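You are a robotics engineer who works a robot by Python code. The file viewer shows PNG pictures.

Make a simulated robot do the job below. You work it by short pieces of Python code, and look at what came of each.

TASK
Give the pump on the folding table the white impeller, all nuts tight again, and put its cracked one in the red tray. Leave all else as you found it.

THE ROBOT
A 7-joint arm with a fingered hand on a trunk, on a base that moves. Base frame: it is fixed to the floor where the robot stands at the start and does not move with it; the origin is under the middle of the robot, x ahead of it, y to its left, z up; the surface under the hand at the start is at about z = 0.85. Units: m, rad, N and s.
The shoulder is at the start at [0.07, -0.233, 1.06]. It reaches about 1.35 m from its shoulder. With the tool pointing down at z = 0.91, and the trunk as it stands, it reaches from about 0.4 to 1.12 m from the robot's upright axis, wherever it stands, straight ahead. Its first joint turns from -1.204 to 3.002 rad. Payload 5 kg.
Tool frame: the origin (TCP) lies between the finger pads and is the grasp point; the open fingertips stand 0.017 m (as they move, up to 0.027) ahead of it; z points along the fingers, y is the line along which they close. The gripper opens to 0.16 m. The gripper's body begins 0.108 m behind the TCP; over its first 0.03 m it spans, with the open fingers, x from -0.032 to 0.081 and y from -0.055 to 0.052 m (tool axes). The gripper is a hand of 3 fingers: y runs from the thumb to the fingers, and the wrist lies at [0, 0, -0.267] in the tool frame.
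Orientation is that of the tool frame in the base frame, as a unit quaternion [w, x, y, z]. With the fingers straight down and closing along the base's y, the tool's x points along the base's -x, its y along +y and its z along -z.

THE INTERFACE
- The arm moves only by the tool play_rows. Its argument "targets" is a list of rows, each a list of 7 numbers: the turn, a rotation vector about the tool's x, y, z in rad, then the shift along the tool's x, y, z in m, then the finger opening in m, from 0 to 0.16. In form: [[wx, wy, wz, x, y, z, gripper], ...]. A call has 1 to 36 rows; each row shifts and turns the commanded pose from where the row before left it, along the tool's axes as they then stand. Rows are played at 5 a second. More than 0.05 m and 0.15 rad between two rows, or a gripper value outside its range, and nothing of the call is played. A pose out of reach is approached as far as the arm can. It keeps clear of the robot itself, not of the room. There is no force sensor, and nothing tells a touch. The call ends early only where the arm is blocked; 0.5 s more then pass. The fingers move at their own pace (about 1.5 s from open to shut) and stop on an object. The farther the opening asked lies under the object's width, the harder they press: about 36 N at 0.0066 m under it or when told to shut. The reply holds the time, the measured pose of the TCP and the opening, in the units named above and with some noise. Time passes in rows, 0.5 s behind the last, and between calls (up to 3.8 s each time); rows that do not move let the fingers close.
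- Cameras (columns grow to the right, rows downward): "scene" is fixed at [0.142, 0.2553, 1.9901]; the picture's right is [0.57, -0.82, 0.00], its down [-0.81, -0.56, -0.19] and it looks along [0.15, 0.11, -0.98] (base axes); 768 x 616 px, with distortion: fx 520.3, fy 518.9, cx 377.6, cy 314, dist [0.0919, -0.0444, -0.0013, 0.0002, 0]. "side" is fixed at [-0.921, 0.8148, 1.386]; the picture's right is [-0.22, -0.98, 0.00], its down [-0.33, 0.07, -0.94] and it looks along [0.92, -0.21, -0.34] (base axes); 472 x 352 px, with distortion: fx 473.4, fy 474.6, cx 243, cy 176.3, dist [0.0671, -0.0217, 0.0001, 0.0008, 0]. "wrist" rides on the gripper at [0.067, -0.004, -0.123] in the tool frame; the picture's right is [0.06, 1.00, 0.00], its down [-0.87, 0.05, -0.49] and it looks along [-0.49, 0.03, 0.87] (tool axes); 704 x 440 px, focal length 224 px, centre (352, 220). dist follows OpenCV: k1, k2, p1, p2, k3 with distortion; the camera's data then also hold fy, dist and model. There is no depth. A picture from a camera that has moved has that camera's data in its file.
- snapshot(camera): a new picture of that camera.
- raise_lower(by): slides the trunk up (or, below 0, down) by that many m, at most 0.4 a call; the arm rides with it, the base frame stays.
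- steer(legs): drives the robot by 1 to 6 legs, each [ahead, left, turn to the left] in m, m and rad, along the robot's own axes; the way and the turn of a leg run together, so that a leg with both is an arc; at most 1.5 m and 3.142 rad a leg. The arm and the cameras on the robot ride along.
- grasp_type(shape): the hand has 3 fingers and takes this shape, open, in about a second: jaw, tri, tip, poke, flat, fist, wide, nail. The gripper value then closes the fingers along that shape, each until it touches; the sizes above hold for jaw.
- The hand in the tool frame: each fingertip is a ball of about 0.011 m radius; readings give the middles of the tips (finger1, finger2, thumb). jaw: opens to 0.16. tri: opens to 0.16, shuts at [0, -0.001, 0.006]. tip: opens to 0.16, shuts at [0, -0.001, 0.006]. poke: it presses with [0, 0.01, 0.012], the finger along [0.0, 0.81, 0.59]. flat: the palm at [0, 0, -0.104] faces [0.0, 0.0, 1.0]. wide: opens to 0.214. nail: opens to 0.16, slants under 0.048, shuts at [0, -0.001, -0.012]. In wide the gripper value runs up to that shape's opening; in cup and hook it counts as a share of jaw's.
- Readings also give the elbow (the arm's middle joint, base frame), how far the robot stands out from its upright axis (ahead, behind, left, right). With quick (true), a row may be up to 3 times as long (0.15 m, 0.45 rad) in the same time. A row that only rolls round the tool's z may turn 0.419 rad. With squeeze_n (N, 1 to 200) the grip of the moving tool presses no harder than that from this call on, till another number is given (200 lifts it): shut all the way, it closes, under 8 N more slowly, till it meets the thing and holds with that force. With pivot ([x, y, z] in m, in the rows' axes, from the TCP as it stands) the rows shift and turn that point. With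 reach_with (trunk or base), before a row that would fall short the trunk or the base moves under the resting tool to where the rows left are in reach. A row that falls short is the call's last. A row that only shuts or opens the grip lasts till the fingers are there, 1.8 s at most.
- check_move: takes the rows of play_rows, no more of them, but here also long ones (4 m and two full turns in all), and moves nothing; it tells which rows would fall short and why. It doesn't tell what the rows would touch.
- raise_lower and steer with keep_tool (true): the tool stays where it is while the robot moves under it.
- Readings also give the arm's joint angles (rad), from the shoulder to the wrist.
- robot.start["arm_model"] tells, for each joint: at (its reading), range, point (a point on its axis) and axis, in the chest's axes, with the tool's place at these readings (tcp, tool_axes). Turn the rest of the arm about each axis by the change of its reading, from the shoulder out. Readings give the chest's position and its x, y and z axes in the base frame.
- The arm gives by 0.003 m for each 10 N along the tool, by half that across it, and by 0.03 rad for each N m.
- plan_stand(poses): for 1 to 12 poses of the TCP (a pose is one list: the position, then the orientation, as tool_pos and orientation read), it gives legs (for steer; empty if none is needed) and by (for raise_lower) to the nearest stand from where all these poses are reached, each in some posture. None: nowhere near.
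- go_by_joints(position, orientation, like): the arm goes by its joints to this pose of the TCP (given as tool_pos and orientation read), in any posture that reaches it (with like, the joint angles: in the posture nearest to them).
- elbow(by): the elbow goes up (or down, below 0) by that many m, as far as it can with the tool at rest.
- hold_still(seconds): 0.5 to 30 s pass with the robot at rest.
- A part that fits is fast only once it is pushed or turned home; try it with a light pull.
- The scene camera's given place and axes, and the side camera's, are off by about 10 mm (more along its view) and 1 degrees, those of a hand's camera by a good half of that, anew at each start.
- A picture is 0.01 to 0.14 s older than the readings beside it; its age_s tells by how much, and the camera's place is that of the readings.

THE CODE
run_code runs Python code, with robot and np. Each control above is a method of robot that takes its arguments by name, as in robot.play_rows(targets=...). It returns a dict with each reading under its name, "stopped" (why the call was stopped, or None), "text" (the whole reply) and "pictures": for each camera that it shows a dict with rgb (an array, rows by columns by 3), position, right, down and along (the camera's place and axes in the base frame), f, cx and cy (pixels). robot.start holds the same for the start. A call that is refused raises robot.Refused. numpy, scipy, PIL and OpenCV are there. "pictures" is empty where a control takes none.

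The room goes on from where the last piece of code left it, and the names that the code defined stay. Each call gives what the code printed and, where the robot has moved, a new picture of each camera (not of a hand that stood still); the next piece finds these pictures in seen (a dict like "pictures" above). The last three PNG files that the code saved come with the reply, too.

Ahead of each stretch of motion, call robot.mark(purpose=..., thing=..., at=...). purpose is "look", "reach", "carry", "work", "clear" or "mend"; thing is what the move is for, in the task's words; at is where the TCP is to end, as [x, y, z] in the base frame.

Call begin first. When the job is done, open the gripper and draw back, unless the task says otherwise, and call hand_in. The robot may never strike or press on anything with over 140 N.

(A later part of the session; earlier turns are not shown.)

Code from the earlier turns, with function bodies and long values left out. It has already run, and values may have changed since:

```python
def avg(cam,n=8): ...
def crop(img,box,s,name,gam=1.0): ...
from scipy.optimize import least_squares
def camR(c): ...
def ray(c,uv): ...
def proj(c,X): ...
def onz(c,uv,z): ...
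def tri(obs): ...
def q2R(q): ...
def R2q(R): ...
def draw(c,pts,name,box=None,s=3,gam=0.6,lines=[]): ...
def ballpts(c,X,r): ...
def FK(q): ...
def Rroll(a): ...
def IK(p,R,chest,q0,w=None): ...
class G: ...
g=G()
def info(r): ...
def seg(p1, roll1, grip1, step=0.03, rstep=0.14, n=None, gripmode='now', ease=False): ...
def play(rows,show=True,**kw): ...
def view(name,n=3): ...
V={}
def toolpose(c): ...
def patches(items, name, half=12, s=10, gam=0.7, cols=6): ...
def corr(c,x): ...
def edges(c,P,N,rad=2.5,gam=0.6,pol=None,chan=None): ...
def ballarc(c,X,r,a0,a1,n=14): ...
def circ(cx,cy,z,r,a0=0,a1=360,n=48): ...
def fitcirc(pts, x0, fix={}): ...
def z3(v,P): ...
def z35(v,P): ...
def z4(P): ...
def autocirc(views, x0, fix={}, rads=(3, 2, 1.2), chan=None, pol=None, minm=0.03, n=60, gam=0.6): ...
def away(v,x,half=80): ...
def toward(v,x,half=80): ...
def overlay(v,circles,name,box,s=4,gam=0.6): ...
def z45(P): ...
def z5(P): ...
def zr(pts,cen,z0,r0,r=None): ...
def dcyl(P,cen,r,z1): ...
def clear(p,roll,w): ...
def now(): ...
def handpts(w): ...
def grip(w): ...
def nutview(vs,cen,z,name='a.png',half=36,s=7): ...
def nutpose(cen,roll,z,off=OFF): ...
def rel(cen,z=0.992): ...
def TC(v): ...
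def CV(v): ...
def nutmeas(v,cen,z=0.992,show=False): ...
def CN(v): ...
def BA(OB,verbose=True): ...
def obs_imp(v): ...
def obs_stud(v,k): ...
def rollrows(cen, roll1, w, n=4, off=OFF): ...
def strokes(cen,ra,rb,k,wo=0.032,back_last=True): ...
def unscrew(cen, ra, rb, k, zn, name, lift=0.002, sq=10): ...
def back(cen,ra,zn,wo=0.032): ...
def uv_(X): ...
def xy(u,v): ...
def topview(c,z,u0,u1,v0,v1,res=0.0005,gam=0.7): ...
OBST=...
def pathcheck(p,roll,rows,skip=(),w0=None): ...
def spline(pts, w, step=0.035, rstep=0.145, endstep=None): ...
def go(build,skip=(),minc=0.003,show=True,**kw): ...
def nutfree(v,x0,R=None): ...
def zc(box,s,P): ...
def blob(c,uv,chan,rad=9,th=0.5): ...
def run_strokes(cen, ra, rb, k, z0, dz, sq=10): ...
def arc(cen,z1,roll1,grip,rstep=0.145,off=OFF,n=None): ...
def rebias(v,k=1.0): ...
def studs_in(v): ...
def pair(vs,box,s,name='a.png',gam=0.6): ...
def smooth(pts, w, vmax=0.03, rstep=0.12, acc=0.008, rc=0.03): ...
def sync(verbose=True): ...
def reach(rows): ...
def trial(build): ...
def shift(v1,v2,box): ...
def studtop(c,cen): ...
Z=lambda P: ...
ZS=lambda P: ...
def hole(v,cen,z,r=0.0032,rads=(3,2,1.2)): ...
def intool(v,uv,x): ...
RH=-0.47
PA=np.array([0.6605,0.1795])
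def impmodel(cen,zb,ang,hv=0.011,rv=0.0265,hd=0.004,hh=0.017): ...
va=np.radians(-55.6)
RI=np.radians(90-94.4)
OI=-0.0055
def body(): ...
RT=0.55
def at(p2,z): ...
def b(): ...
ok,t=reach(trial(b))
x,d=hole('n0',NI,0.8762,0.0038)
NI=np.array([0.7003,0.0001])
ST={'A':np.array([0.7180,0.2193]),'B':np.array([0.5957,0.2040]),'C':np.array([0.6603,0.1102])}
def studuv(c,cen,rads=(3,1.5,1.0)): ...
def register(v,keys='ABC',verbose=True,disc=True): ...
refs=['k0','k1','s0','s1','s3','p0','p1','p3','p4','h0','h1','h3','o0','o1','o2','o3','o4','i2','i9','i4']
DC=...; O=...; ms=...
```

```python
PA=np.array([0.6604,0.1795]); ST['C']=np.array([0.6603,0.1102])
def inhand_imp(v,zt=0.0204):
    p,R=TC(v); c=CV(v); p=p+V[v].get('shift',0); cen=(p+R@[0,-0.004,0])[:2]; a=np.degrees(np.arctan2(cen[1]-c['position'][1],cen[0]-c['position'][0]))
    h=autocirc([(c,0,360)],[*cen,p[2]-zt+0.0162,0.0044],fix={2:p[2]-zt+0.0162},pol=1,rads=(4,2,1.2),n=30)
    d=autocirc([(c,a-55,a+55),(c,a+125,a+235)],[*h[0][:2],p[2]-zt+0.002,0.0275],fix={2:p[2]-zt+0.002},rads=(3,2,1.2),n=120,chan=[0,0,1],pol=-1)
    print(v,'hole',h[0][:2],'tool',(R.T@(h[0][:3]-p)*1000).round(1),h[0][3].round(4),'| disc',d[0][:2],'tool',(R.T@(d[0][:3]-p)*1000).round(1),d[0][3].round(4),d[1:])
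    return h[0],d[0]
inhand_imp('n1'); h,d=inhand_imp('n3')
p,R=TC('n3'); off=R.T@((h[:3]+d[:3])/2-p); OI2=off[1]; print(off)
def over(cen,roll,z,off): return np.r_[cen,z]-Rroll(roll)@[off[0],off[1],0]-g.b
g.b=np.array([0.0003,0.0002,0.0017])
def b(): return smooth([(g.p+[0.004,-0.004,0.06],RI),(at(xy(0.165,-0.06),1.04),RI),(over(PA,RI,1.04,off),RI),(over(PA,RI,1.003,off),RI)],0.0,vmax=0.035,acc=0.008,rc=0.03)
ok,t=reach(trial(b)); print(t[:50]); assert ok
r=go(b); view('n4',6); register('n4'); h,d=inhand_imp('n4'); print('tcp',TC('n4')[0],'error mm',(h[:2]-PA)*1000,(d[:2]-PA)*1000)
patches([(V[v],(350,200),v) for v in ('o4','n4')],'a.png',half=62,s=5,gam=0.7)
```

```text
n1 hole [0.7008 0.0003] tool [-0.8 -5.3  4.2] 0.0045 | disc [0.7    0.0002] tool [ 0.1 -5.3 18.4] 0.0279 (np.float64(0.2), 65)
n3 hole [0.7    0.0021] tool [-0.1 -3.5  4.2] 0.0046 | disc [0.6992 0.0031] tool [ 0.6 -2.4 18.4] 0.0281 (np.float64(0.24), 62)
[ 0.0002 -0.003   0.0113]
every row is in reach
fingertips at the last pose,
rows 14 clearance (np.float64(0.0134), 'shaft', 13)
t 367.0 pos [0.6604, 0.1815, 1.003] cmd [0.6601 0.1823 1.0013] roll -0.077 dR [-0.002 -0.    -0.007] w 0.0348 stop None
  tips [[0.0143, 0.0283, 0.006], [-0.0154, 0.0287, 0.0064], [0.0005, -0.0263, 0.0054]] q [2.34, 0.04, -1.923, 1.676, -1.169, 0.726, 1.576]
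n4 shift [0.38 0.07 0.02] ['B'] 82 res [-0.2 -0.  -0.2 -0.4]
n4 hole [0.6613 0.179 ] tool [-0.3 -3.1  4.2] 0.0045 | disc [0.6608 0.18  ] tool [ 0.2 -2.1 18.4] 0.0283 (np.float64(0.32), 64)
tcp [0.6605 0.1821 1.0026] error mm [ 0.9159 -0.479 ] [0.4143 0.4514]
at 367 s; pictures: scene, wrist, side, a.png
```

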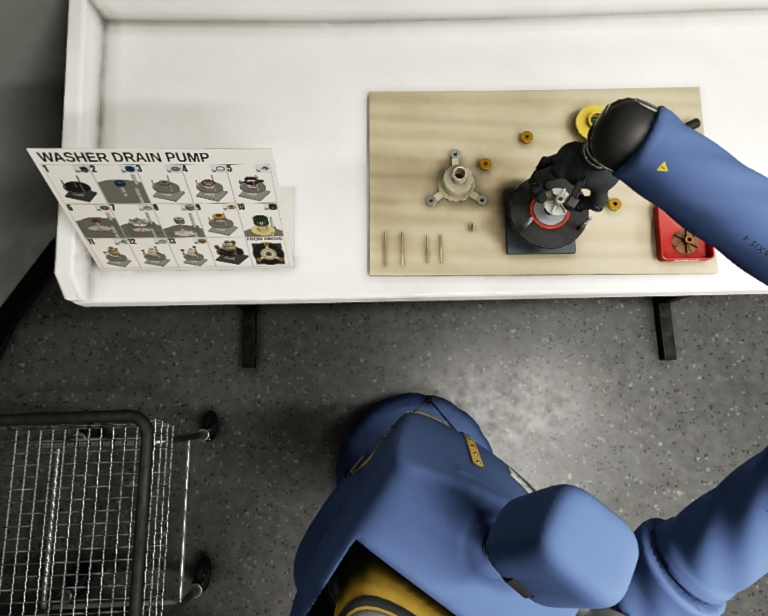

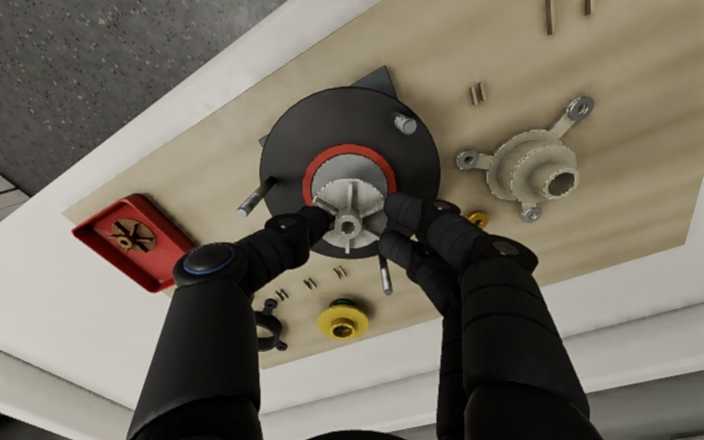

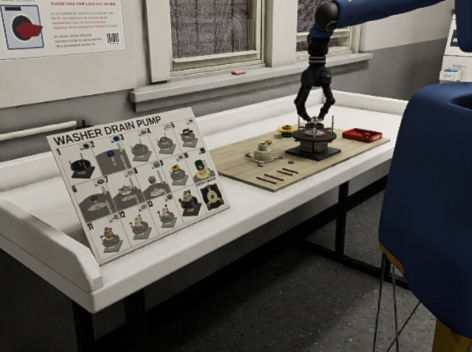

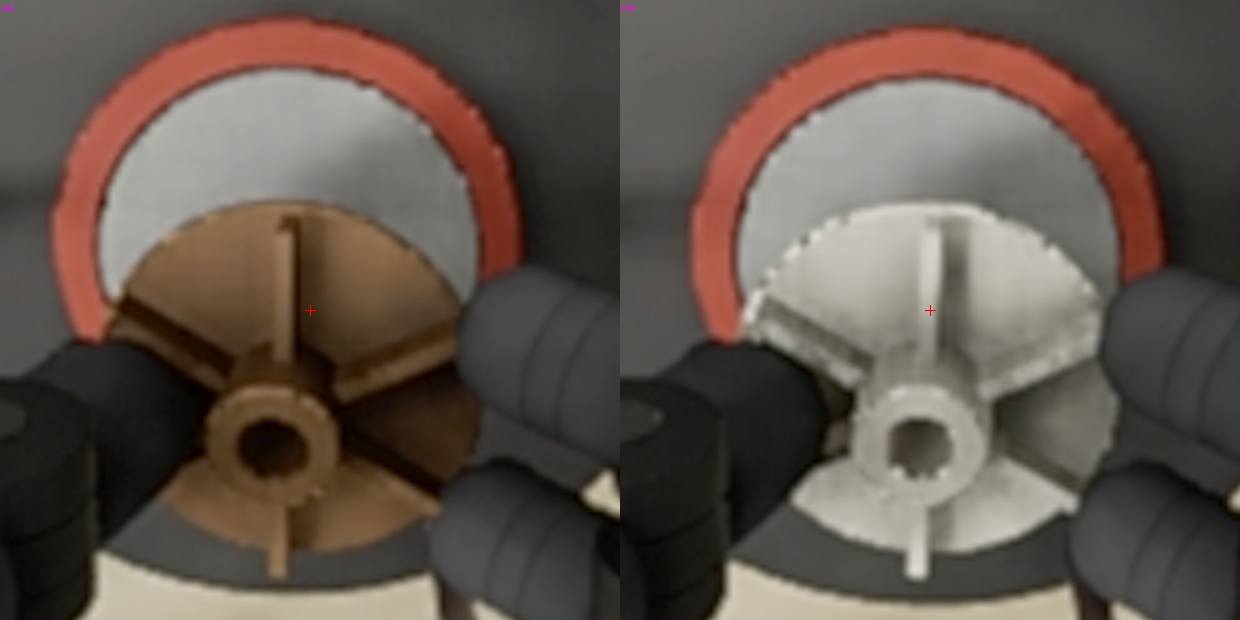

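```python
robot.mark(purpose='carry',thing='white impeller',at=list(g.p+[0,0,-0.037]))
r=play(seg(g.p+[-0.0003,0,-0.010],RI,0.0,step=0.0025)); view('n5',4)
d5=shift('n4','n5',(334,216,362,242)); print(d5)
if np.abs(d5[0]).max()<1.5:
    r=play(seg(g.p+[0,0,-0.016],RI,0.0,step=0.004)); view('n6',4); print(shift('n4','n6',(325,182,370,215)))
patches([(V[v],(350,210),v) for v in ('n5','n6') if v in V],'a.png',half=62,s=5,gam=0.7)
```

```text
t 368.3 pos [0.6603, 0.1825, 0.9942] cmd [0.6598 0.1823 0.9913] roll -0.077 dR [ 0.     0.    -0.007] w 0.0345 stop None
  tips [[0.015, 0.0298, 0.0056], [-0.0152, 0.0299, 0.0056], [0.0005, -0.0263, 0.0054]] q [2.328, 0.042, -1.922, 1.684, -1.164, 0.71, 1.585]
(array([ 0.19, -0.08]), 0.978)
t 369.6 pos [0.66, 0.1823, 0.9777] cmd [0.6598 0.1823 0.9753] roll -0.077 dR [-0.002 -0.    -0.007] w 0.037 stop None
  tips [[0.015, 0.0298, 0.0056], [-0.0152, 0.0299, 0.0056], [0.0004, -0.0265, 0.0032]] q [2.314, 0.04, -1.932, 1.698, -1.147, 0.689, 1.602]
(array([0.97, 0.48]), 0.973)
at 370 s; pictures: scene, wrist, side, a.png
```

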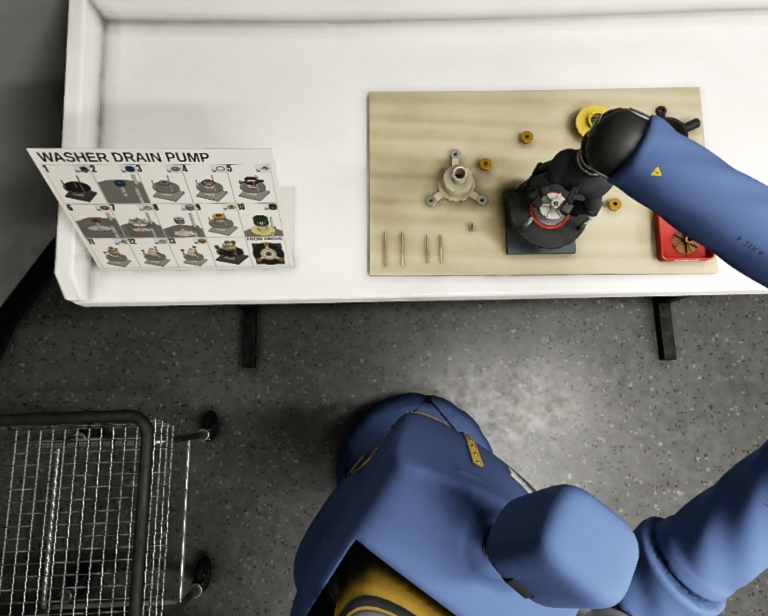

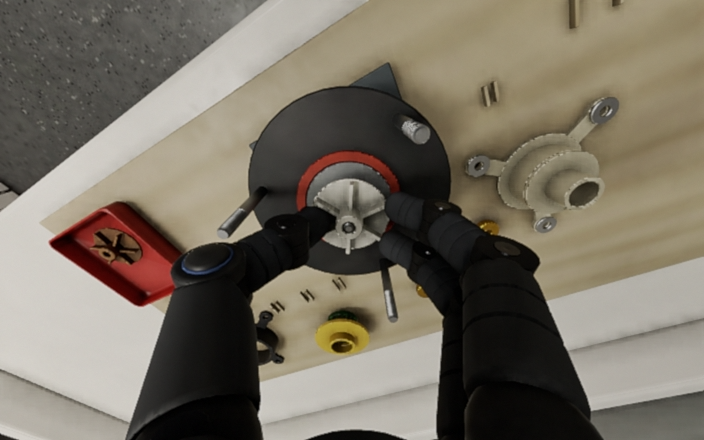

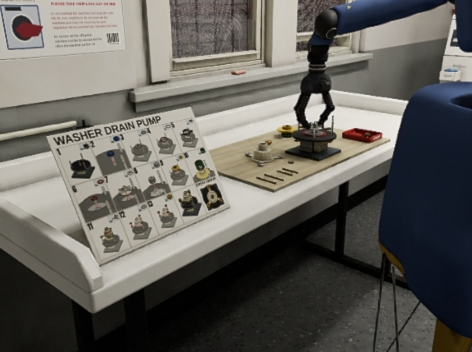

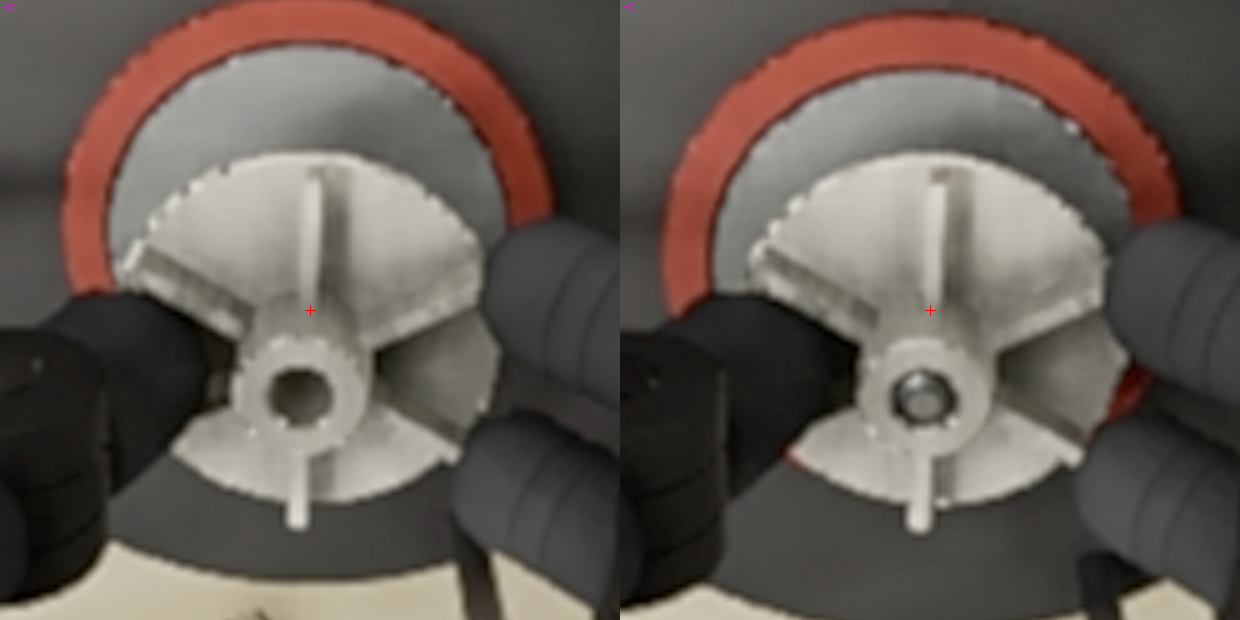

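```python
r=play(seg(g.p+[0,0,-0.0135],RI,0.0,step=0.003)); view('n7',4)
robot.mark(purpose='clear',thing='white impeller',at=list(g.p+[0,0,0.05]))
r=play(grip(0.047)); view('n8',5); register('n8'); register('o1')
for v in ('o1','n8'):
    c=CV(v); print(v,TC(v)[0],'hub',autocirc([(c,0,360)],[*PA,0.962,0.0091],fix={2:0.962},rads=(2.5,1.5,1.2),n=40)[0])
patches([(CV(v),proj(CV(v),[*PA,0.955])[0],v,proj(CV(v),impmodel(PA,0.946,va,hv=0.0095,hd=0.0025,hh=0.016))) for v in ('o1','n7','n8')],'a.png',half=50,s=5,gam=0.7)
```

```text
t 370.9 pos [0.6603, 0.1817, 0.9645] cmd [0.6598 0.1823 0.9618] roll -0.077 dR [ 0.    -0.002 -0.007] w 0.0351 stop None
  tips [[0.015, 0.0298, 0.0056], [-0.0152, 0.0299, 0.0056], [-0.0005, -0.0272, 0.0047]] q [2.299, 0.042, -1.932, 1.709, -1.14, 0.668, 1.611]
t 372.1 pos [0.6605, 0.1817, 0.9643] cmd [0.6598 0.1823 0.9618] roll -0.077 dR [-0.002 -0.    -0.007] w 0.0456 stop None
  tips [[0.0143, 0.0334, 0.006], [-0.0149, 0.0342, 0.0056], [0.001, -0.0343, 0.005]] q [2.297, 0.042, -1.934, 1.71, -1.14, 0.668, 1.611]
n8 shift [-0.45 -0.46 -0.38] ['B'] 86 res [-0.1 -0.1  0.2 -0.1]
o1 shift [-0.52 -0.18  0.96] ['B', 'C'] 82 res [-0.2 -0.7  0.1 12.2  0.8 -0.3]
o1 [0.6617 0.1847 0.9651] hub [0.6618 0.1786 0.962  0.0091]
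n8 [0.6608 0.1819 0.9642] hub [0.6619 0.1787 0.962  0.0089]
at 372 s; pictures: scene, wrist, side, a.png
```

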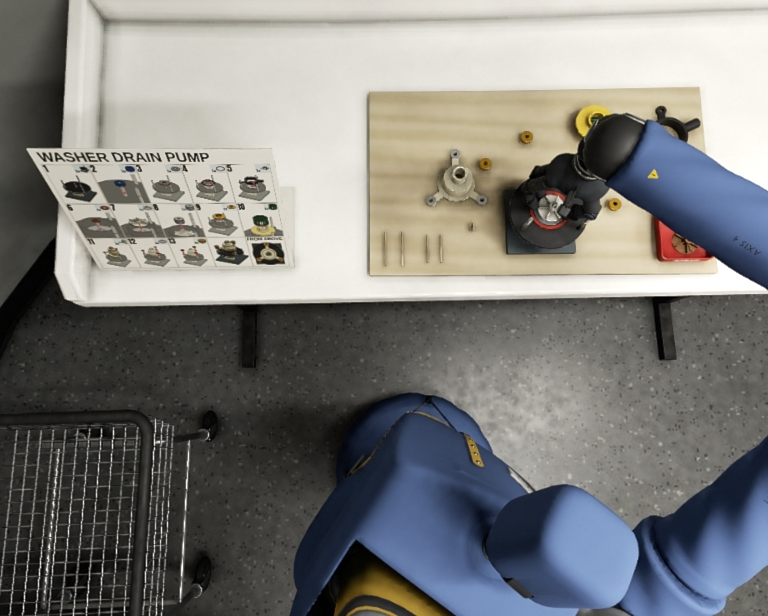

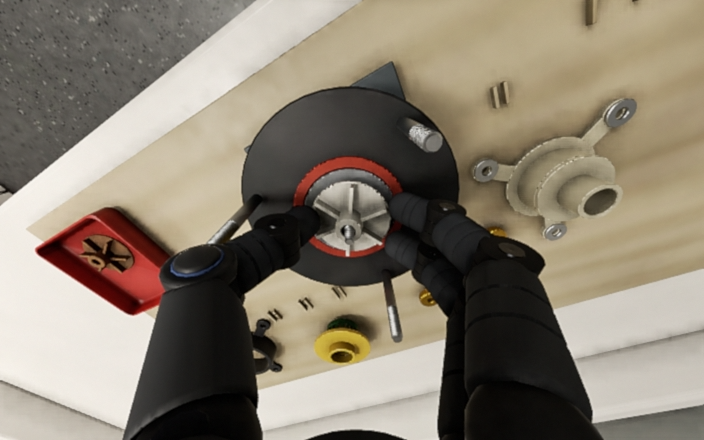

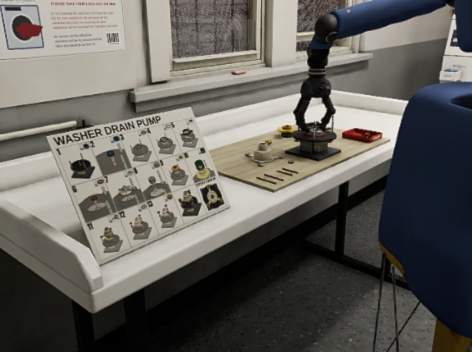

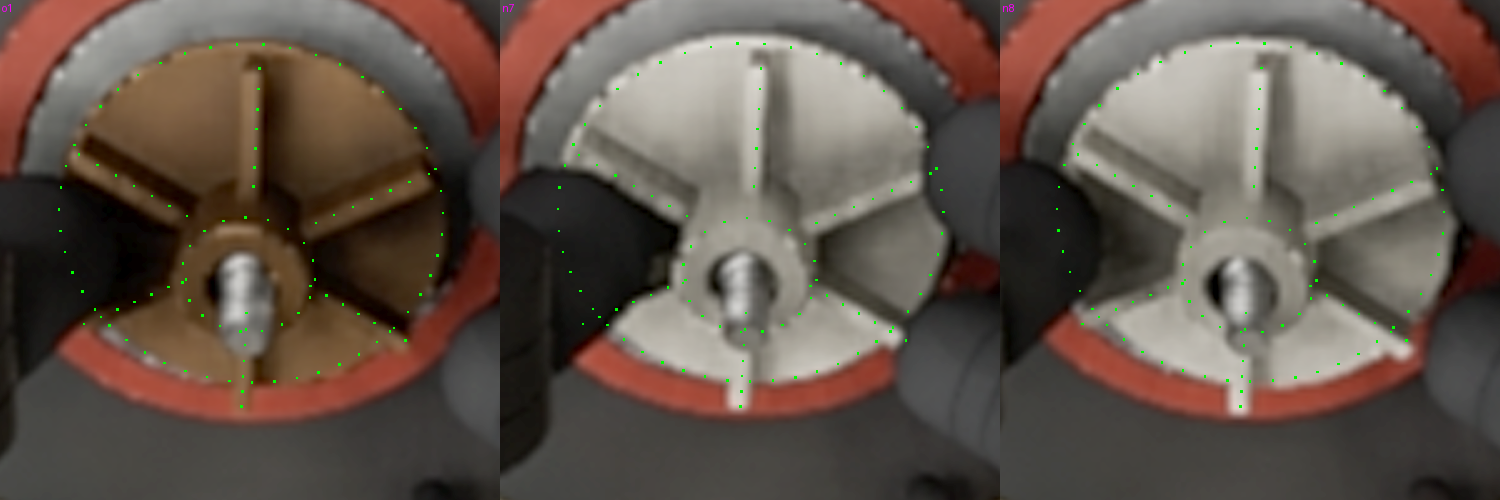

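```python
ph=(TC('h8')[0]+TC('h7')[0])/2; print(ph)
robot.mark(purpose='reach',thing='housing of the pump',at=list(ph))
g.b=np.array([0.0008,0.0,0.0022])
def b():
    rows=smooth([(g.p+[0,0,0.04],RI)],0.047,vmax=0.02,acc=0.012)[:0]
    rows=seg(g.p+[0,0,0.010],RI,0.047,n=1)+seg(g.p+[0,0,0.02],RI,0.047,n=1)+seg(g.p+[0,0,0.025],RI,0.047,n=1)
    return rows+smooth([(g.p+[0.005,0,0.03],RI),(at(xy(0.17,0.10),1.03),-0.35),(at(ph[:2],0.965),RH),(at(ph[:2],0.915),RH)],0.092,vmax=0.04,acc=0.02,rc=0.04)
ok,t=reach(trial(b)); print(t[:150]); assert ok
r=go(b); view('h9',3); rebias('h9',0.8)
r=play(smooth([(at(ph[:2],0.8845),RH)],0.092,vmax=0.012,acc=0.006)); view('h10',4)
print([shift('h8','h10',bx) for bx in ((245,148,278,180),(423,134,458,168),(347,274,374,294))])
robot.mark(purpose='carry',thing='housing of the pump',at=list(nutpose(PA,RH,0.9636,0.0007)))
r=play(grip(0.0),squeeze_n=11); view('h11',3)
def b(): return smooth([(g.p+[0,0,0.075],RH),(at(xy(0.18,0.11),1.045),RH),(nutpose(PA,RH,1.047,0.0007),RH),(nutpose(PA,RH,1.031,0.0007),RH)],0.0,vmax=0.035,acc=0.009,rc=0.03)
ok,t=reach(trial(b)); print(t[:150]); assert ok
OBST.pop('hous'); r=go(b); view('h12',6); rebias('h12',0.8)
pair(['h5','h12'],(215,115,490,320),2.8,gam=0.5)
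```

```text
[0.9821 0.0512 0.8846]
every row is in reach
fingertips at the last pose, as now bent (base frame): [[0.953, 0.073, 0.869], [0.979, 0.087, 0.869], [0.996, 0.02, 0.87]]
rows 16 clearance (np.float64(0.0021), 'C', 0)
Traceback (most recent call last):
  File "code87", line 10, in <module>
    r=go(b); view('h9',3); rebias('h9',0.8)
  File "code37", line 39, in go
    g.p,g.roll,g.grip=p,a,w; g.R=Rroll(a); raise RuntimeError('too close')
                                           ^^^^^^^^^^^^^^^^^^^^^^^^^^^^^^^
RuntimeError: too close
at 372 s; pictures: scene, wrist, side
```

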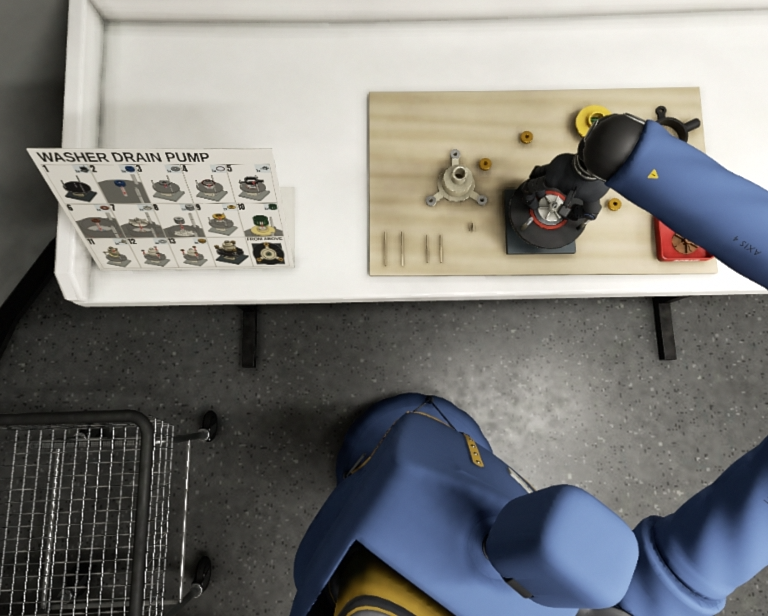

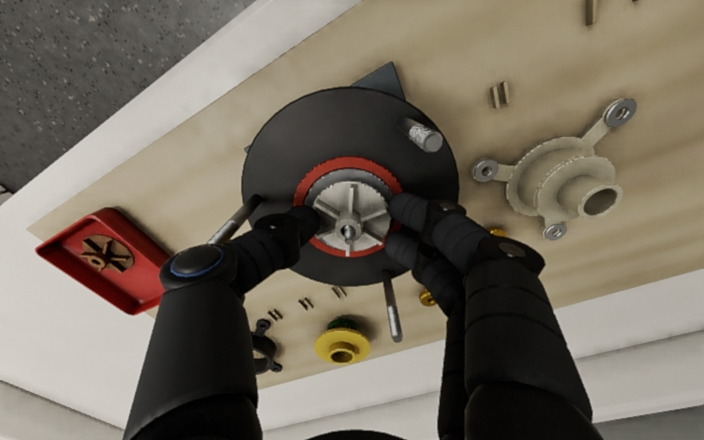

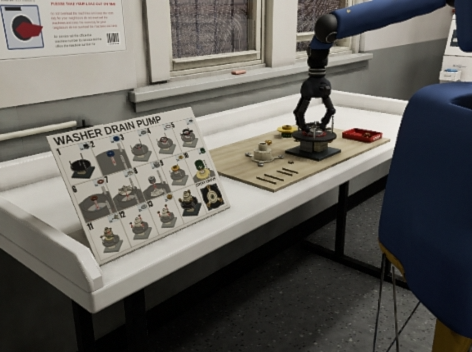

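```python
def b():
    rows=seg(g.p+[0,0,0.010],RI,0.047,n=1)+seg(g.p+[0,0,0.02],RI,0.047,n=1)+seg(g.p+[0,0,0.025],RI,0.047,n=1)
    return rows+smooth([(g.p+[0.005,0,0.03],RI),(at(xy(0.17,0.10),1.03),-0.35),(at(ph[:2],0.965),RH),(at(ph[:2],0.915),RH)],0.092,vmax=0.04,acc=0.02,rc=0.04)
ok,t=reach(trial(b)); print(t[:150]); assert ok
r=go(b,minc=0.0015); view('h9',3); rebias('h9',0.8)
r=play(smooth([(at(ph[:2],0.8845),RH)],0.092,vmax=0.012,acc=0.006)); view('h10',4)
print([shift('h8','h10',bx) for bx in ((245,148,278,180),(423,134,458,168),(347,274,374,294))])
pair(['h8','h10'],(215,115,490,320),2.4,gam=0.6)
```

```text
every row is in reach
fingertips at the last pose, as now bent (base frame): [[0.953, 0.073, 0.909], [0.979, 0.087, 0.909], [0.996, 0.02, 0.91]]
rows 15 clearance (np.float64(0.0021), 'C', 0)
t 375.6 pos [0.9814, 0.0501, 0.9162] cmd [0.9813 0.0512 0.9128] roll -0.47 dR [ 0.004  0.001 -0.002] w 0.0916 stop None
  tips [[0.0143, 0.0564, 0.0069], [-0.0147, 0.0556, 0.0059], [0.0006, -0.0589, 0.0048]] q [2.082, -0.103, -2.389, 0.906, -1.176, 0.922, 0.511]
bias mm [ 0.9 -1.9  2.3] tilt [ 0.0039  0.0007 -0.0029]
t 377.1 pos [0.9828, 0.0522, 0.8832] cmd [0.9811 0.0531 0.8822] roll -0.47 dR [ 0.004  0.001 -0.002] w 0.0916 stop None
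  tips [[0.0143, 0.0564, 0.0069], [-0.0147, 0.0556, 0.0059], [0.0006, -0.0589, 0.0048]] q [2.051, -0.091, -2.363, 0.927, -1.161, 0.867, 0.539]
[(array([-2.05,  0.09]), 0.995), (array([-1.66,  0.31]), 0.993), (array([-1.39,  0.4 ]), 0.993)]
at 377 s; pictures: scene, wrist, side, a.png
```

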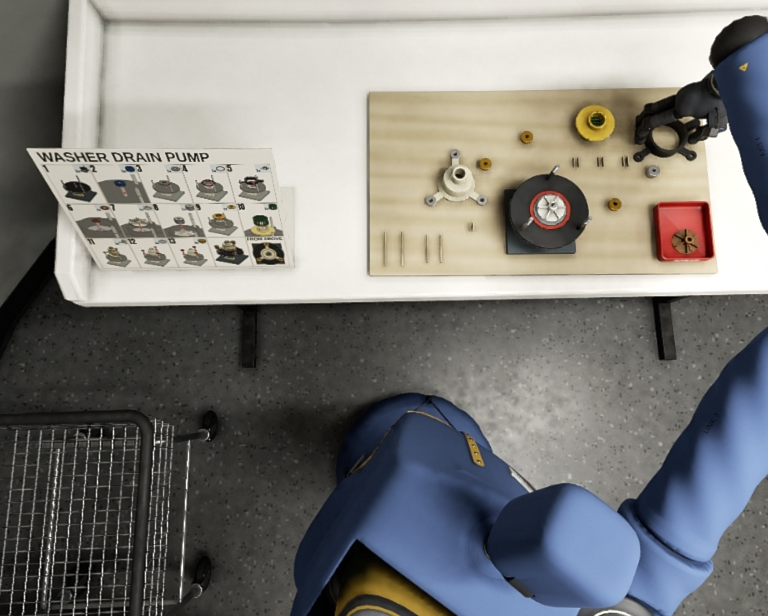

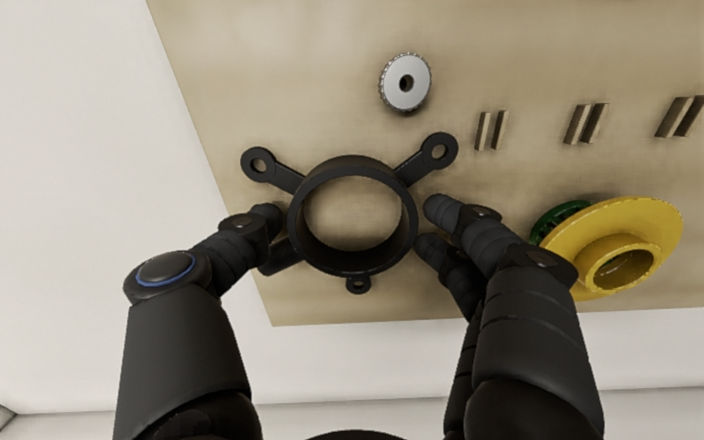

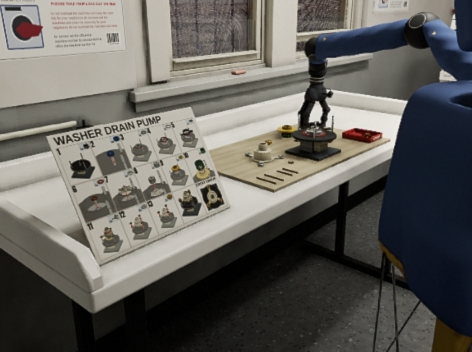

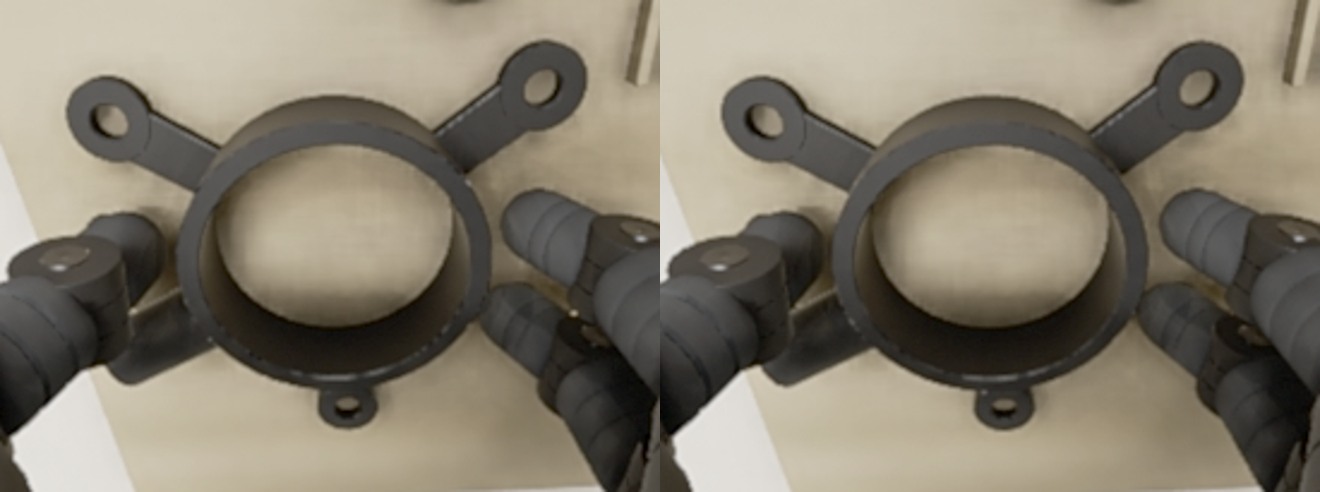

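```python
pair(['h1','h4','h5'],(152,60,552,440),1.6,'a.png')
pair(['h10'],(0,0,704,440),1.6,'b.png')
for v in ['h0','h1','h2','h3','h4','h5','h6','h7','h8','h9','h10']:
    p,R=TC(v); print(v,p.round(4),V[v]['read'].get('opening',None), [k for k in V[v]['read']] if v=='h0' else '')
```

```text
h0 [0.6609 0.1798 1.0212] None ['stopped', 'text', 't', 'tool_pos', 'orientation', 'gripper_width', 'shape', 'fingertips', 'joint angles', 'elbow', "joints allow a turn about the tool's z of", 'trunk travel left (down, up)', 'robot x, y, heading', 'stands out', 'chest position', 'chest axes']
h1 [0.6621 0.18   0.9628] None 
h2 [0.6622 0.18   0.9627] None 
h3 [0.661  0.1796 0.9697] None 
h4 [0.6604 0.1787 1.0114] None 
h5 [0.6628 0.1788 1.0354] None 
h6 [0.9829 0.0514 0.8957] None 
h7 [0.9819 0.0515 0.8851] None 
h8 [0.9823 0.0509 0.8841] None 
h9 [0.9823 0.0488 0.9151] None 
h10 [0.9824 0.0524 0.8832] None
at 377 s; pictures: a.png, b.png
```

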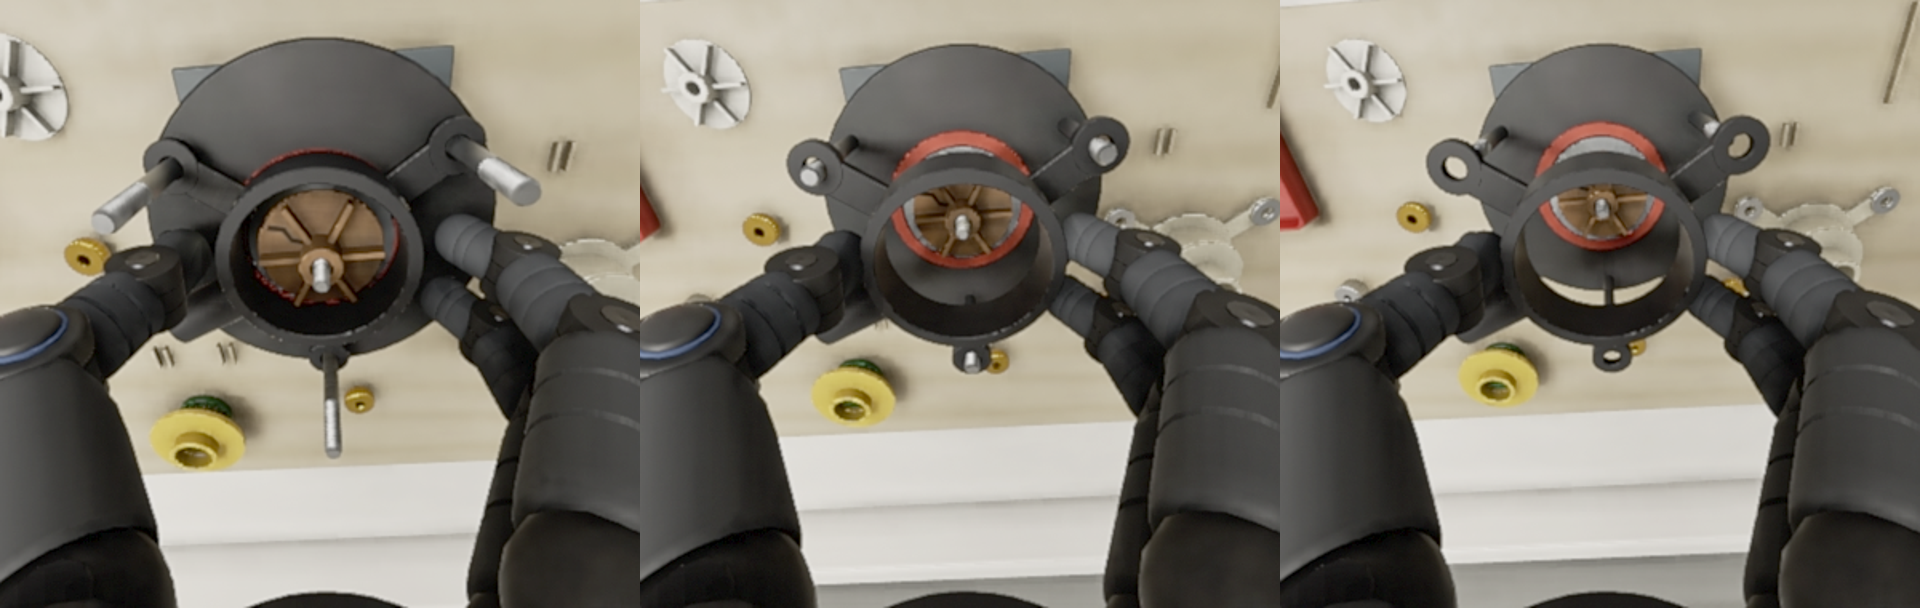

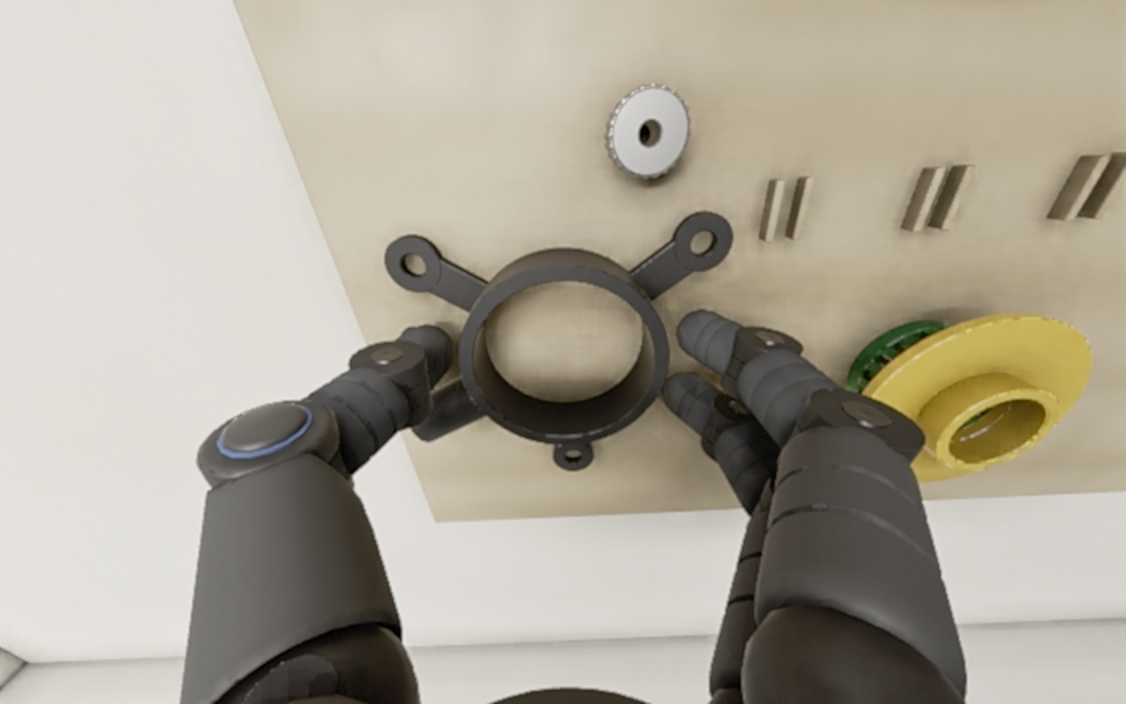

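```python
robot.mark(purpose='carry',thing='pump housing',at=[float(PA[0]),float(PA[1]),0.963])
r=play(grip(0.0),squeeze_n=11)
view('h11')
for v in ['h7','h5','h4','h2']:
    try: print(v,shift(v,'h11',(235,140,470,300)))
    except Exception as e: print(v,e)
pair(['h7','h11','h5'],(200,100,500,320),2.1,'a.png')
def b():
    p0=g.p.copy()
    return smooth([(p0+[0,0,0.075],RH),(at(xy(0.18,0.11),1.045),RH),(nutpose(PA,RH,1.050,0.0007),RH),(nutpose(PA,RH,1.033,0.0007),RH)],0.0,vmax=0.028,acc=0.006)
rows=trial(b); print(len(rows),reach(rows))
print(xy(0.18,0.11))
```

```text
t 379.1 pos [0.9808, 0.052, 0.8836] cmd [0.9811 0.0531 0.8822] roll -0.47 dR [ 0.004  0.001 -0.002] w 0.0754 stop None
  tips [[0.0149, 0.0484, 0.0058], [-0.0154, 0.0482, 0.0062], [0.0001, -0.0503, 0.005]] q [2.053, -0.089, -2.363, 0.929, -1.161, 0.867, 0.538]
h7 (array([-0.37,  0.92]), 0.988)
h5 (array([-0.86,  1.62]), 0.62)
h4 (array([-1.32,  2.03]), 0.624)
h2 (array([-3.7 ,  4.51]), 0.639)
20 (True, 'every row is in reach\nfingertips at the last pose, as now bent (base frame): [[0.625, 0.217, 1.027], [0.652, 0.23, 1.027], [0.682, 0.136, 1.028]]')
[0.8519 0.0926]
at 379 s; pictures: scene, wrist, side, a.png
```

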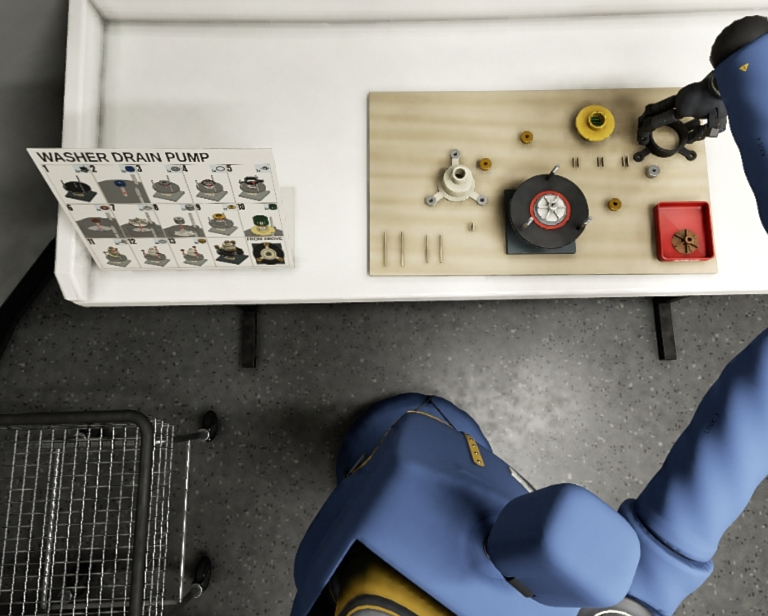

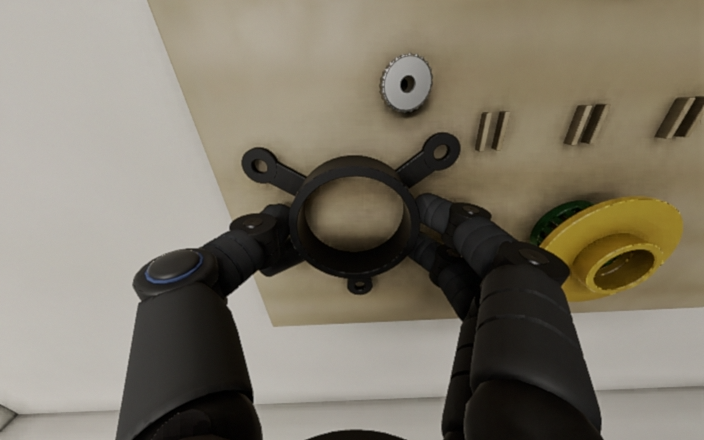

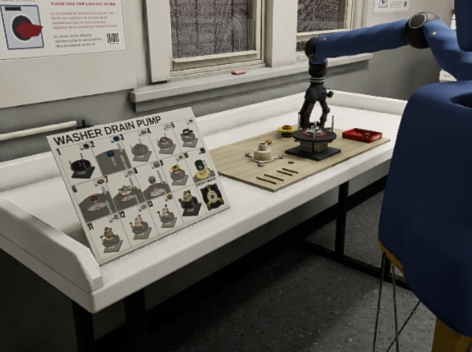

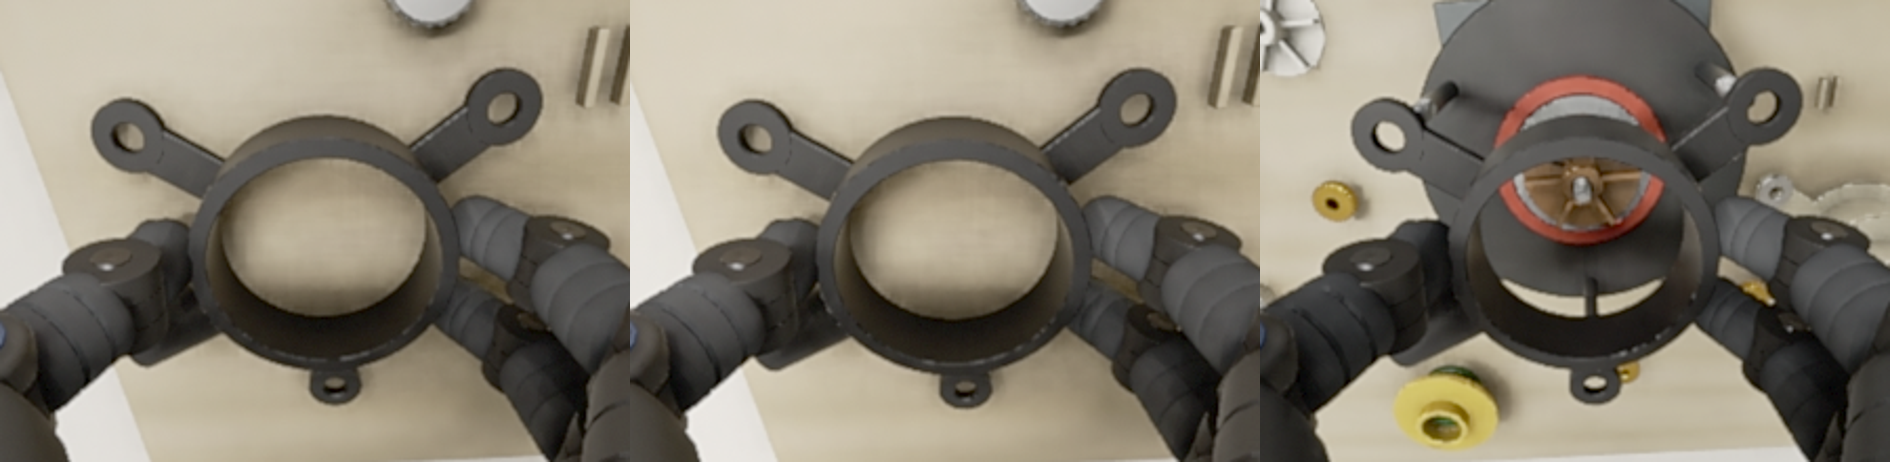

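```python
OBST.pop('hous',None)
r=go(b)
view('h12'); rebias('h12')
register('h12')
pair(['h5','h12'],(200,60,500,320),3,'a.png')
```

```text
rows 20 clearance (np.float64(0.0362), 'B', 19)
t 383.5 pos [0.6601, 0.1804, 1.0331] cmd [0.6598 0.1808 1.0307] roll -0.47 dR [ 0.001  0.002 -0.002] w 0.0753 stop None
  tips [[0.0149, 0.0484, 0.0058], [-0.0154, 0.0482, 0.0062], [0.0001, -0.0503, 0.005]] q [2.361, 0.045, -1.901, 1.646, -1.218, 0.764, 1.138]
bias mm [-0.2 -0.2  2.4] tilt [ 0.0002  0.0024 -0.0027]
h12 shift [ 0.19 -0.68  0.72] ['C'] 75 res [-1.   0.5  1.8 -0.4]
at 383 s; pictures: scene, wrist, side, a.png
```

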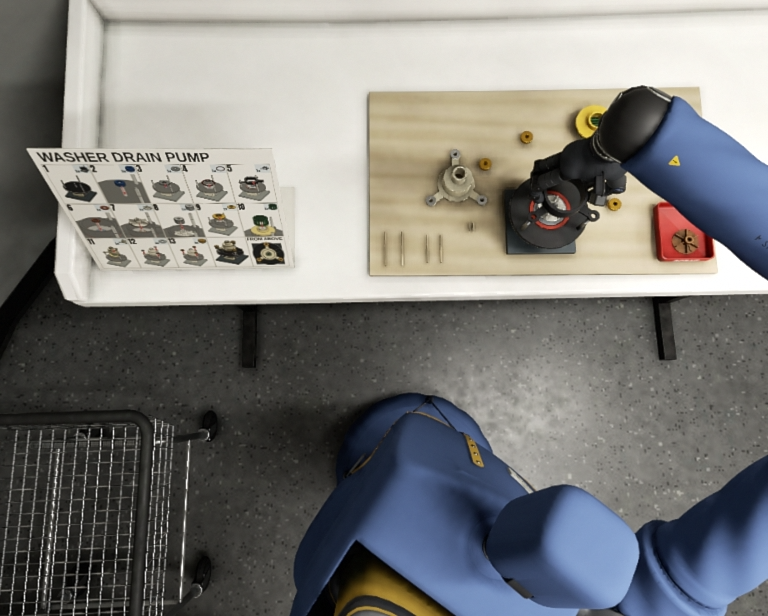

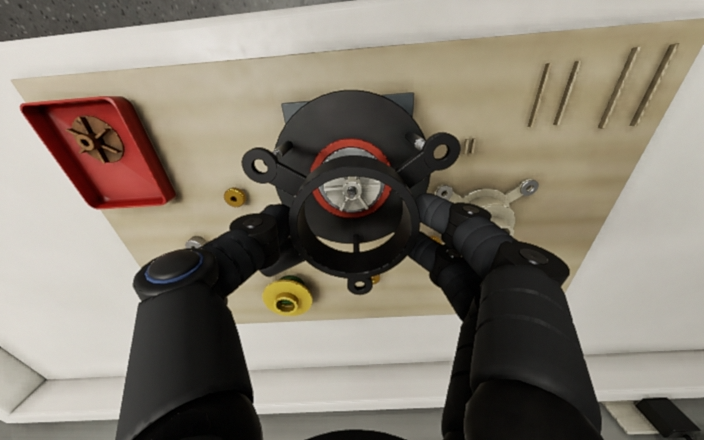

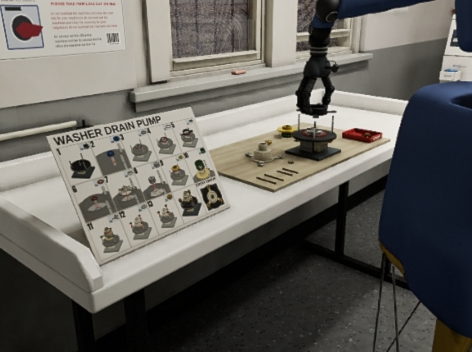

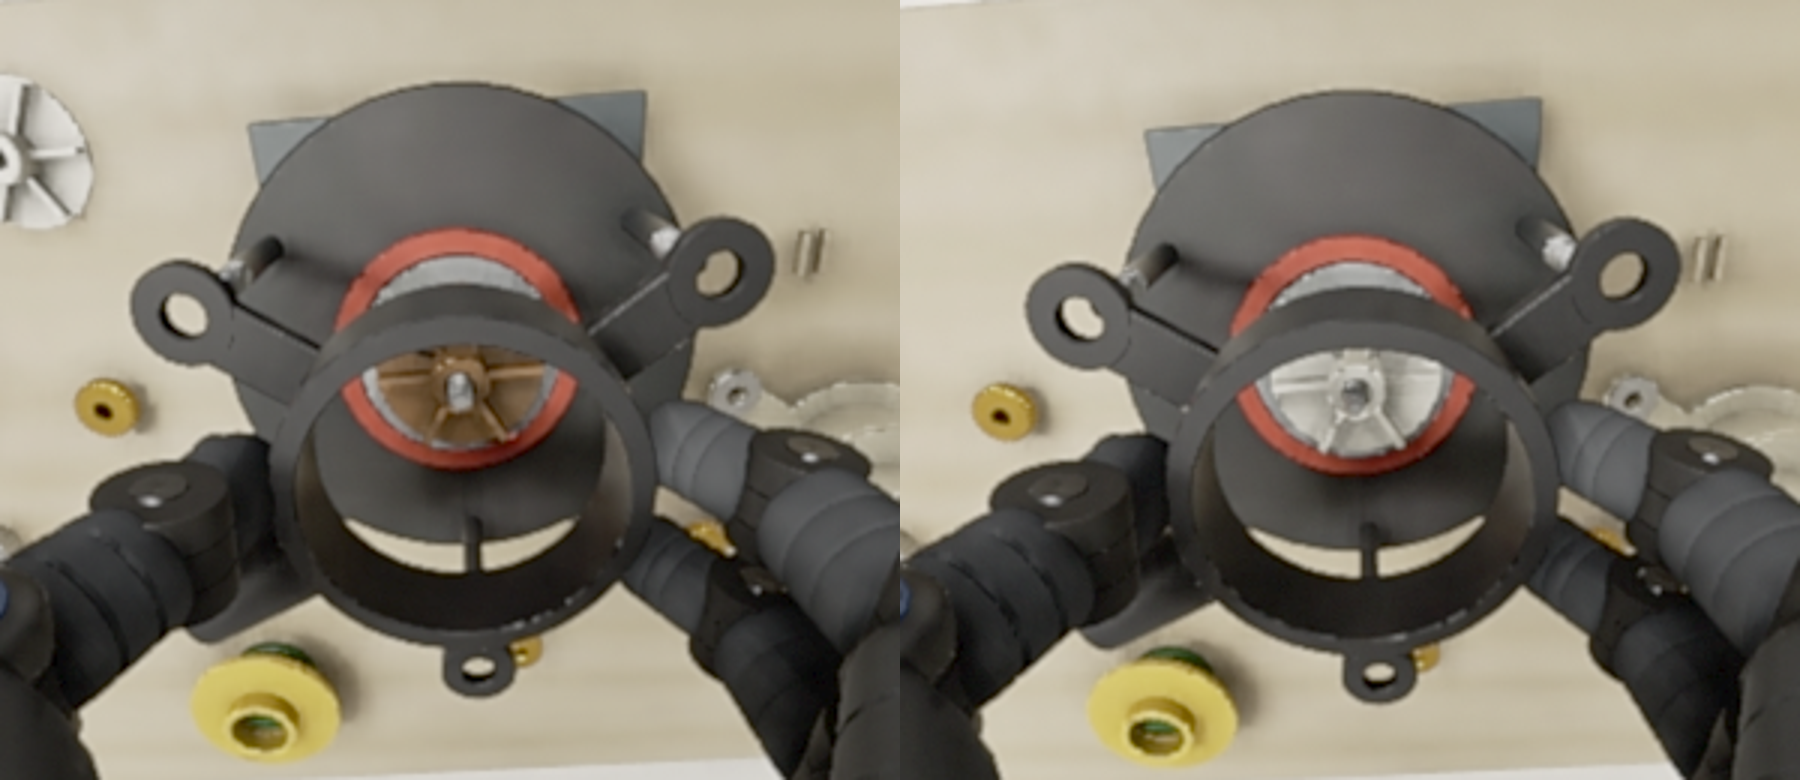

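```python
def lugs(v,dz,r=0.0113,show=True,init=None):
    c=CV(v); p,R=TC(v); z=p[2]+V[v].get('shift',np.zeros(3))[2]-dz; out={}
    for k,uv in (('C',(259.5,165)),('B',(441,151)),('A',(359.5,284.5))):
        X=onz(c,uv,z)
        a=np.degrees(np.arctan2(X[1]-PA[1],X[0]-PA[0]))
        x,e,n=autocirc([(c,a-(100 if k!='A' else 80),a+(100 if k!='A' else 80))],[X[0],X[1],z,r],fix={2:z},pol=1,n=60)
        out[k]=x
        if show: print(v,k,x.round(4),e,n,'vs stud mm',((x[:2]-ST[k])*1000).round(1))
    return out
for v in ['h4','h5','h12']:
    register(v)
    for dz in (0.022,):
        lugs(v,dz)
print(shift('h5','h12',(280,85,420,140)),shift('h5','h12',(20,300,120,400)))
```

```text
h4 shift [ 0.73  0.06 -0.58] ['B', 'C'] 55 res [-0.5 -0.7  0.3  0.1 -1.2 -1.1]
h4 C [0.6595 0.1099 0.9888 0.012 ] 0.24 33 vs stud mm [-0.8 -0.3]
h4 B [0.595  0.2029 0.9888 0.0118] 0.25 30 vs stud mm [-0.5 -1. ]
h4 A [0.7197 0.2204 0.9888 0.0102] 0.29 26 vs stud mm [1.8 1. ]
h5 shift [-1.01  0.55 -0.08] [] 77 res [ 0.5 -0.4]
h5 C [0.6603 0.1102 1.0133 0.0119] 0.2 33 vs stud mm [-0. -0.]
h5 B [0.5954 0.2033 1.0133 0.0119] 0.25 33 vs stud mm [-0.2 -0.6]
h5 A [0.7184 0.2198 1.0133 0.011 ] 0.1 26 vs stud mm [0.5 0.4]
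h12 shift [ 0.19 -0.68  0.72] ['C'] 75 res [-1.   0.5  1.8 -0.4]
h12 C [0.6595 0.1102 1.0119 0.0121] 0.2 33 vs stud mm [-0.8 -0. ]
h12 B [0.5932 0.2049 1.0119 0.0122] 0.26 33 vs stud mm [-2.3  1. ]
h12 A [0.7181 0.2218 1.0119 0.0111] 0.08 26 vs stud mm [0.2 2.3]
(array([-1.52,  2.52]), 0.993) (array([-0.77,  0.84]), 0.996)
at 383 s; pictures: none, as the robot has not moved
```

```python
r=play(seg(g.p+[0.0007,-0.0008,-0.0075],RH,0.0,n=2))
view('h13'); register('h13'); lugs('h13',0.021)
c=CV('h13')
patches([(CV(v),proj(CV(v),[*ST[k],0.9975])[0],v+k,proj(CV(v),circ(*ST[k],0.9975,0.0036,n=14))) for v in ['h4','h13'] for k in 'CBA'],'a.png',half=22,s=12,cols=3)
```

```text
t 384.1 pos [0.6603, 0.1784, 1.0266] cmd [0.6605 0.18   1.0232] roll -0.47 dR [ 0.001  0.004 -0.002] w 0.0753 stop None
  tips [[0.0149, 0.0484, 0.0058], [-0.0154, 0.0482, 0.0062], [0.0001, -0.0503, 0.005]] q [2.349, 0.049, -1.901, 1.655, -1.215, 0.75, 1.143]
h13 shift [0.21 0.72 0.28] ['A', 'C'] 67 res [ 4.4 -0.5 -0.7  0.8  0.1  0.2]
h13 C [0.6597 0.1091 1.0049 0.0121] 0.21 33 vs stud mm [-0.6 -1.1]
h13 B [0.5939 0.2032 1.0049 0.0121] 0.24 32 vs stud mm [-1.6 -0.7]
h13 A [0.7177 0.2199 1.0049 0.0111] 0.09 26 vs stud mm [-0.2  0.5]
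at 384 s; pictures: scene, wrist, side, a.png
```

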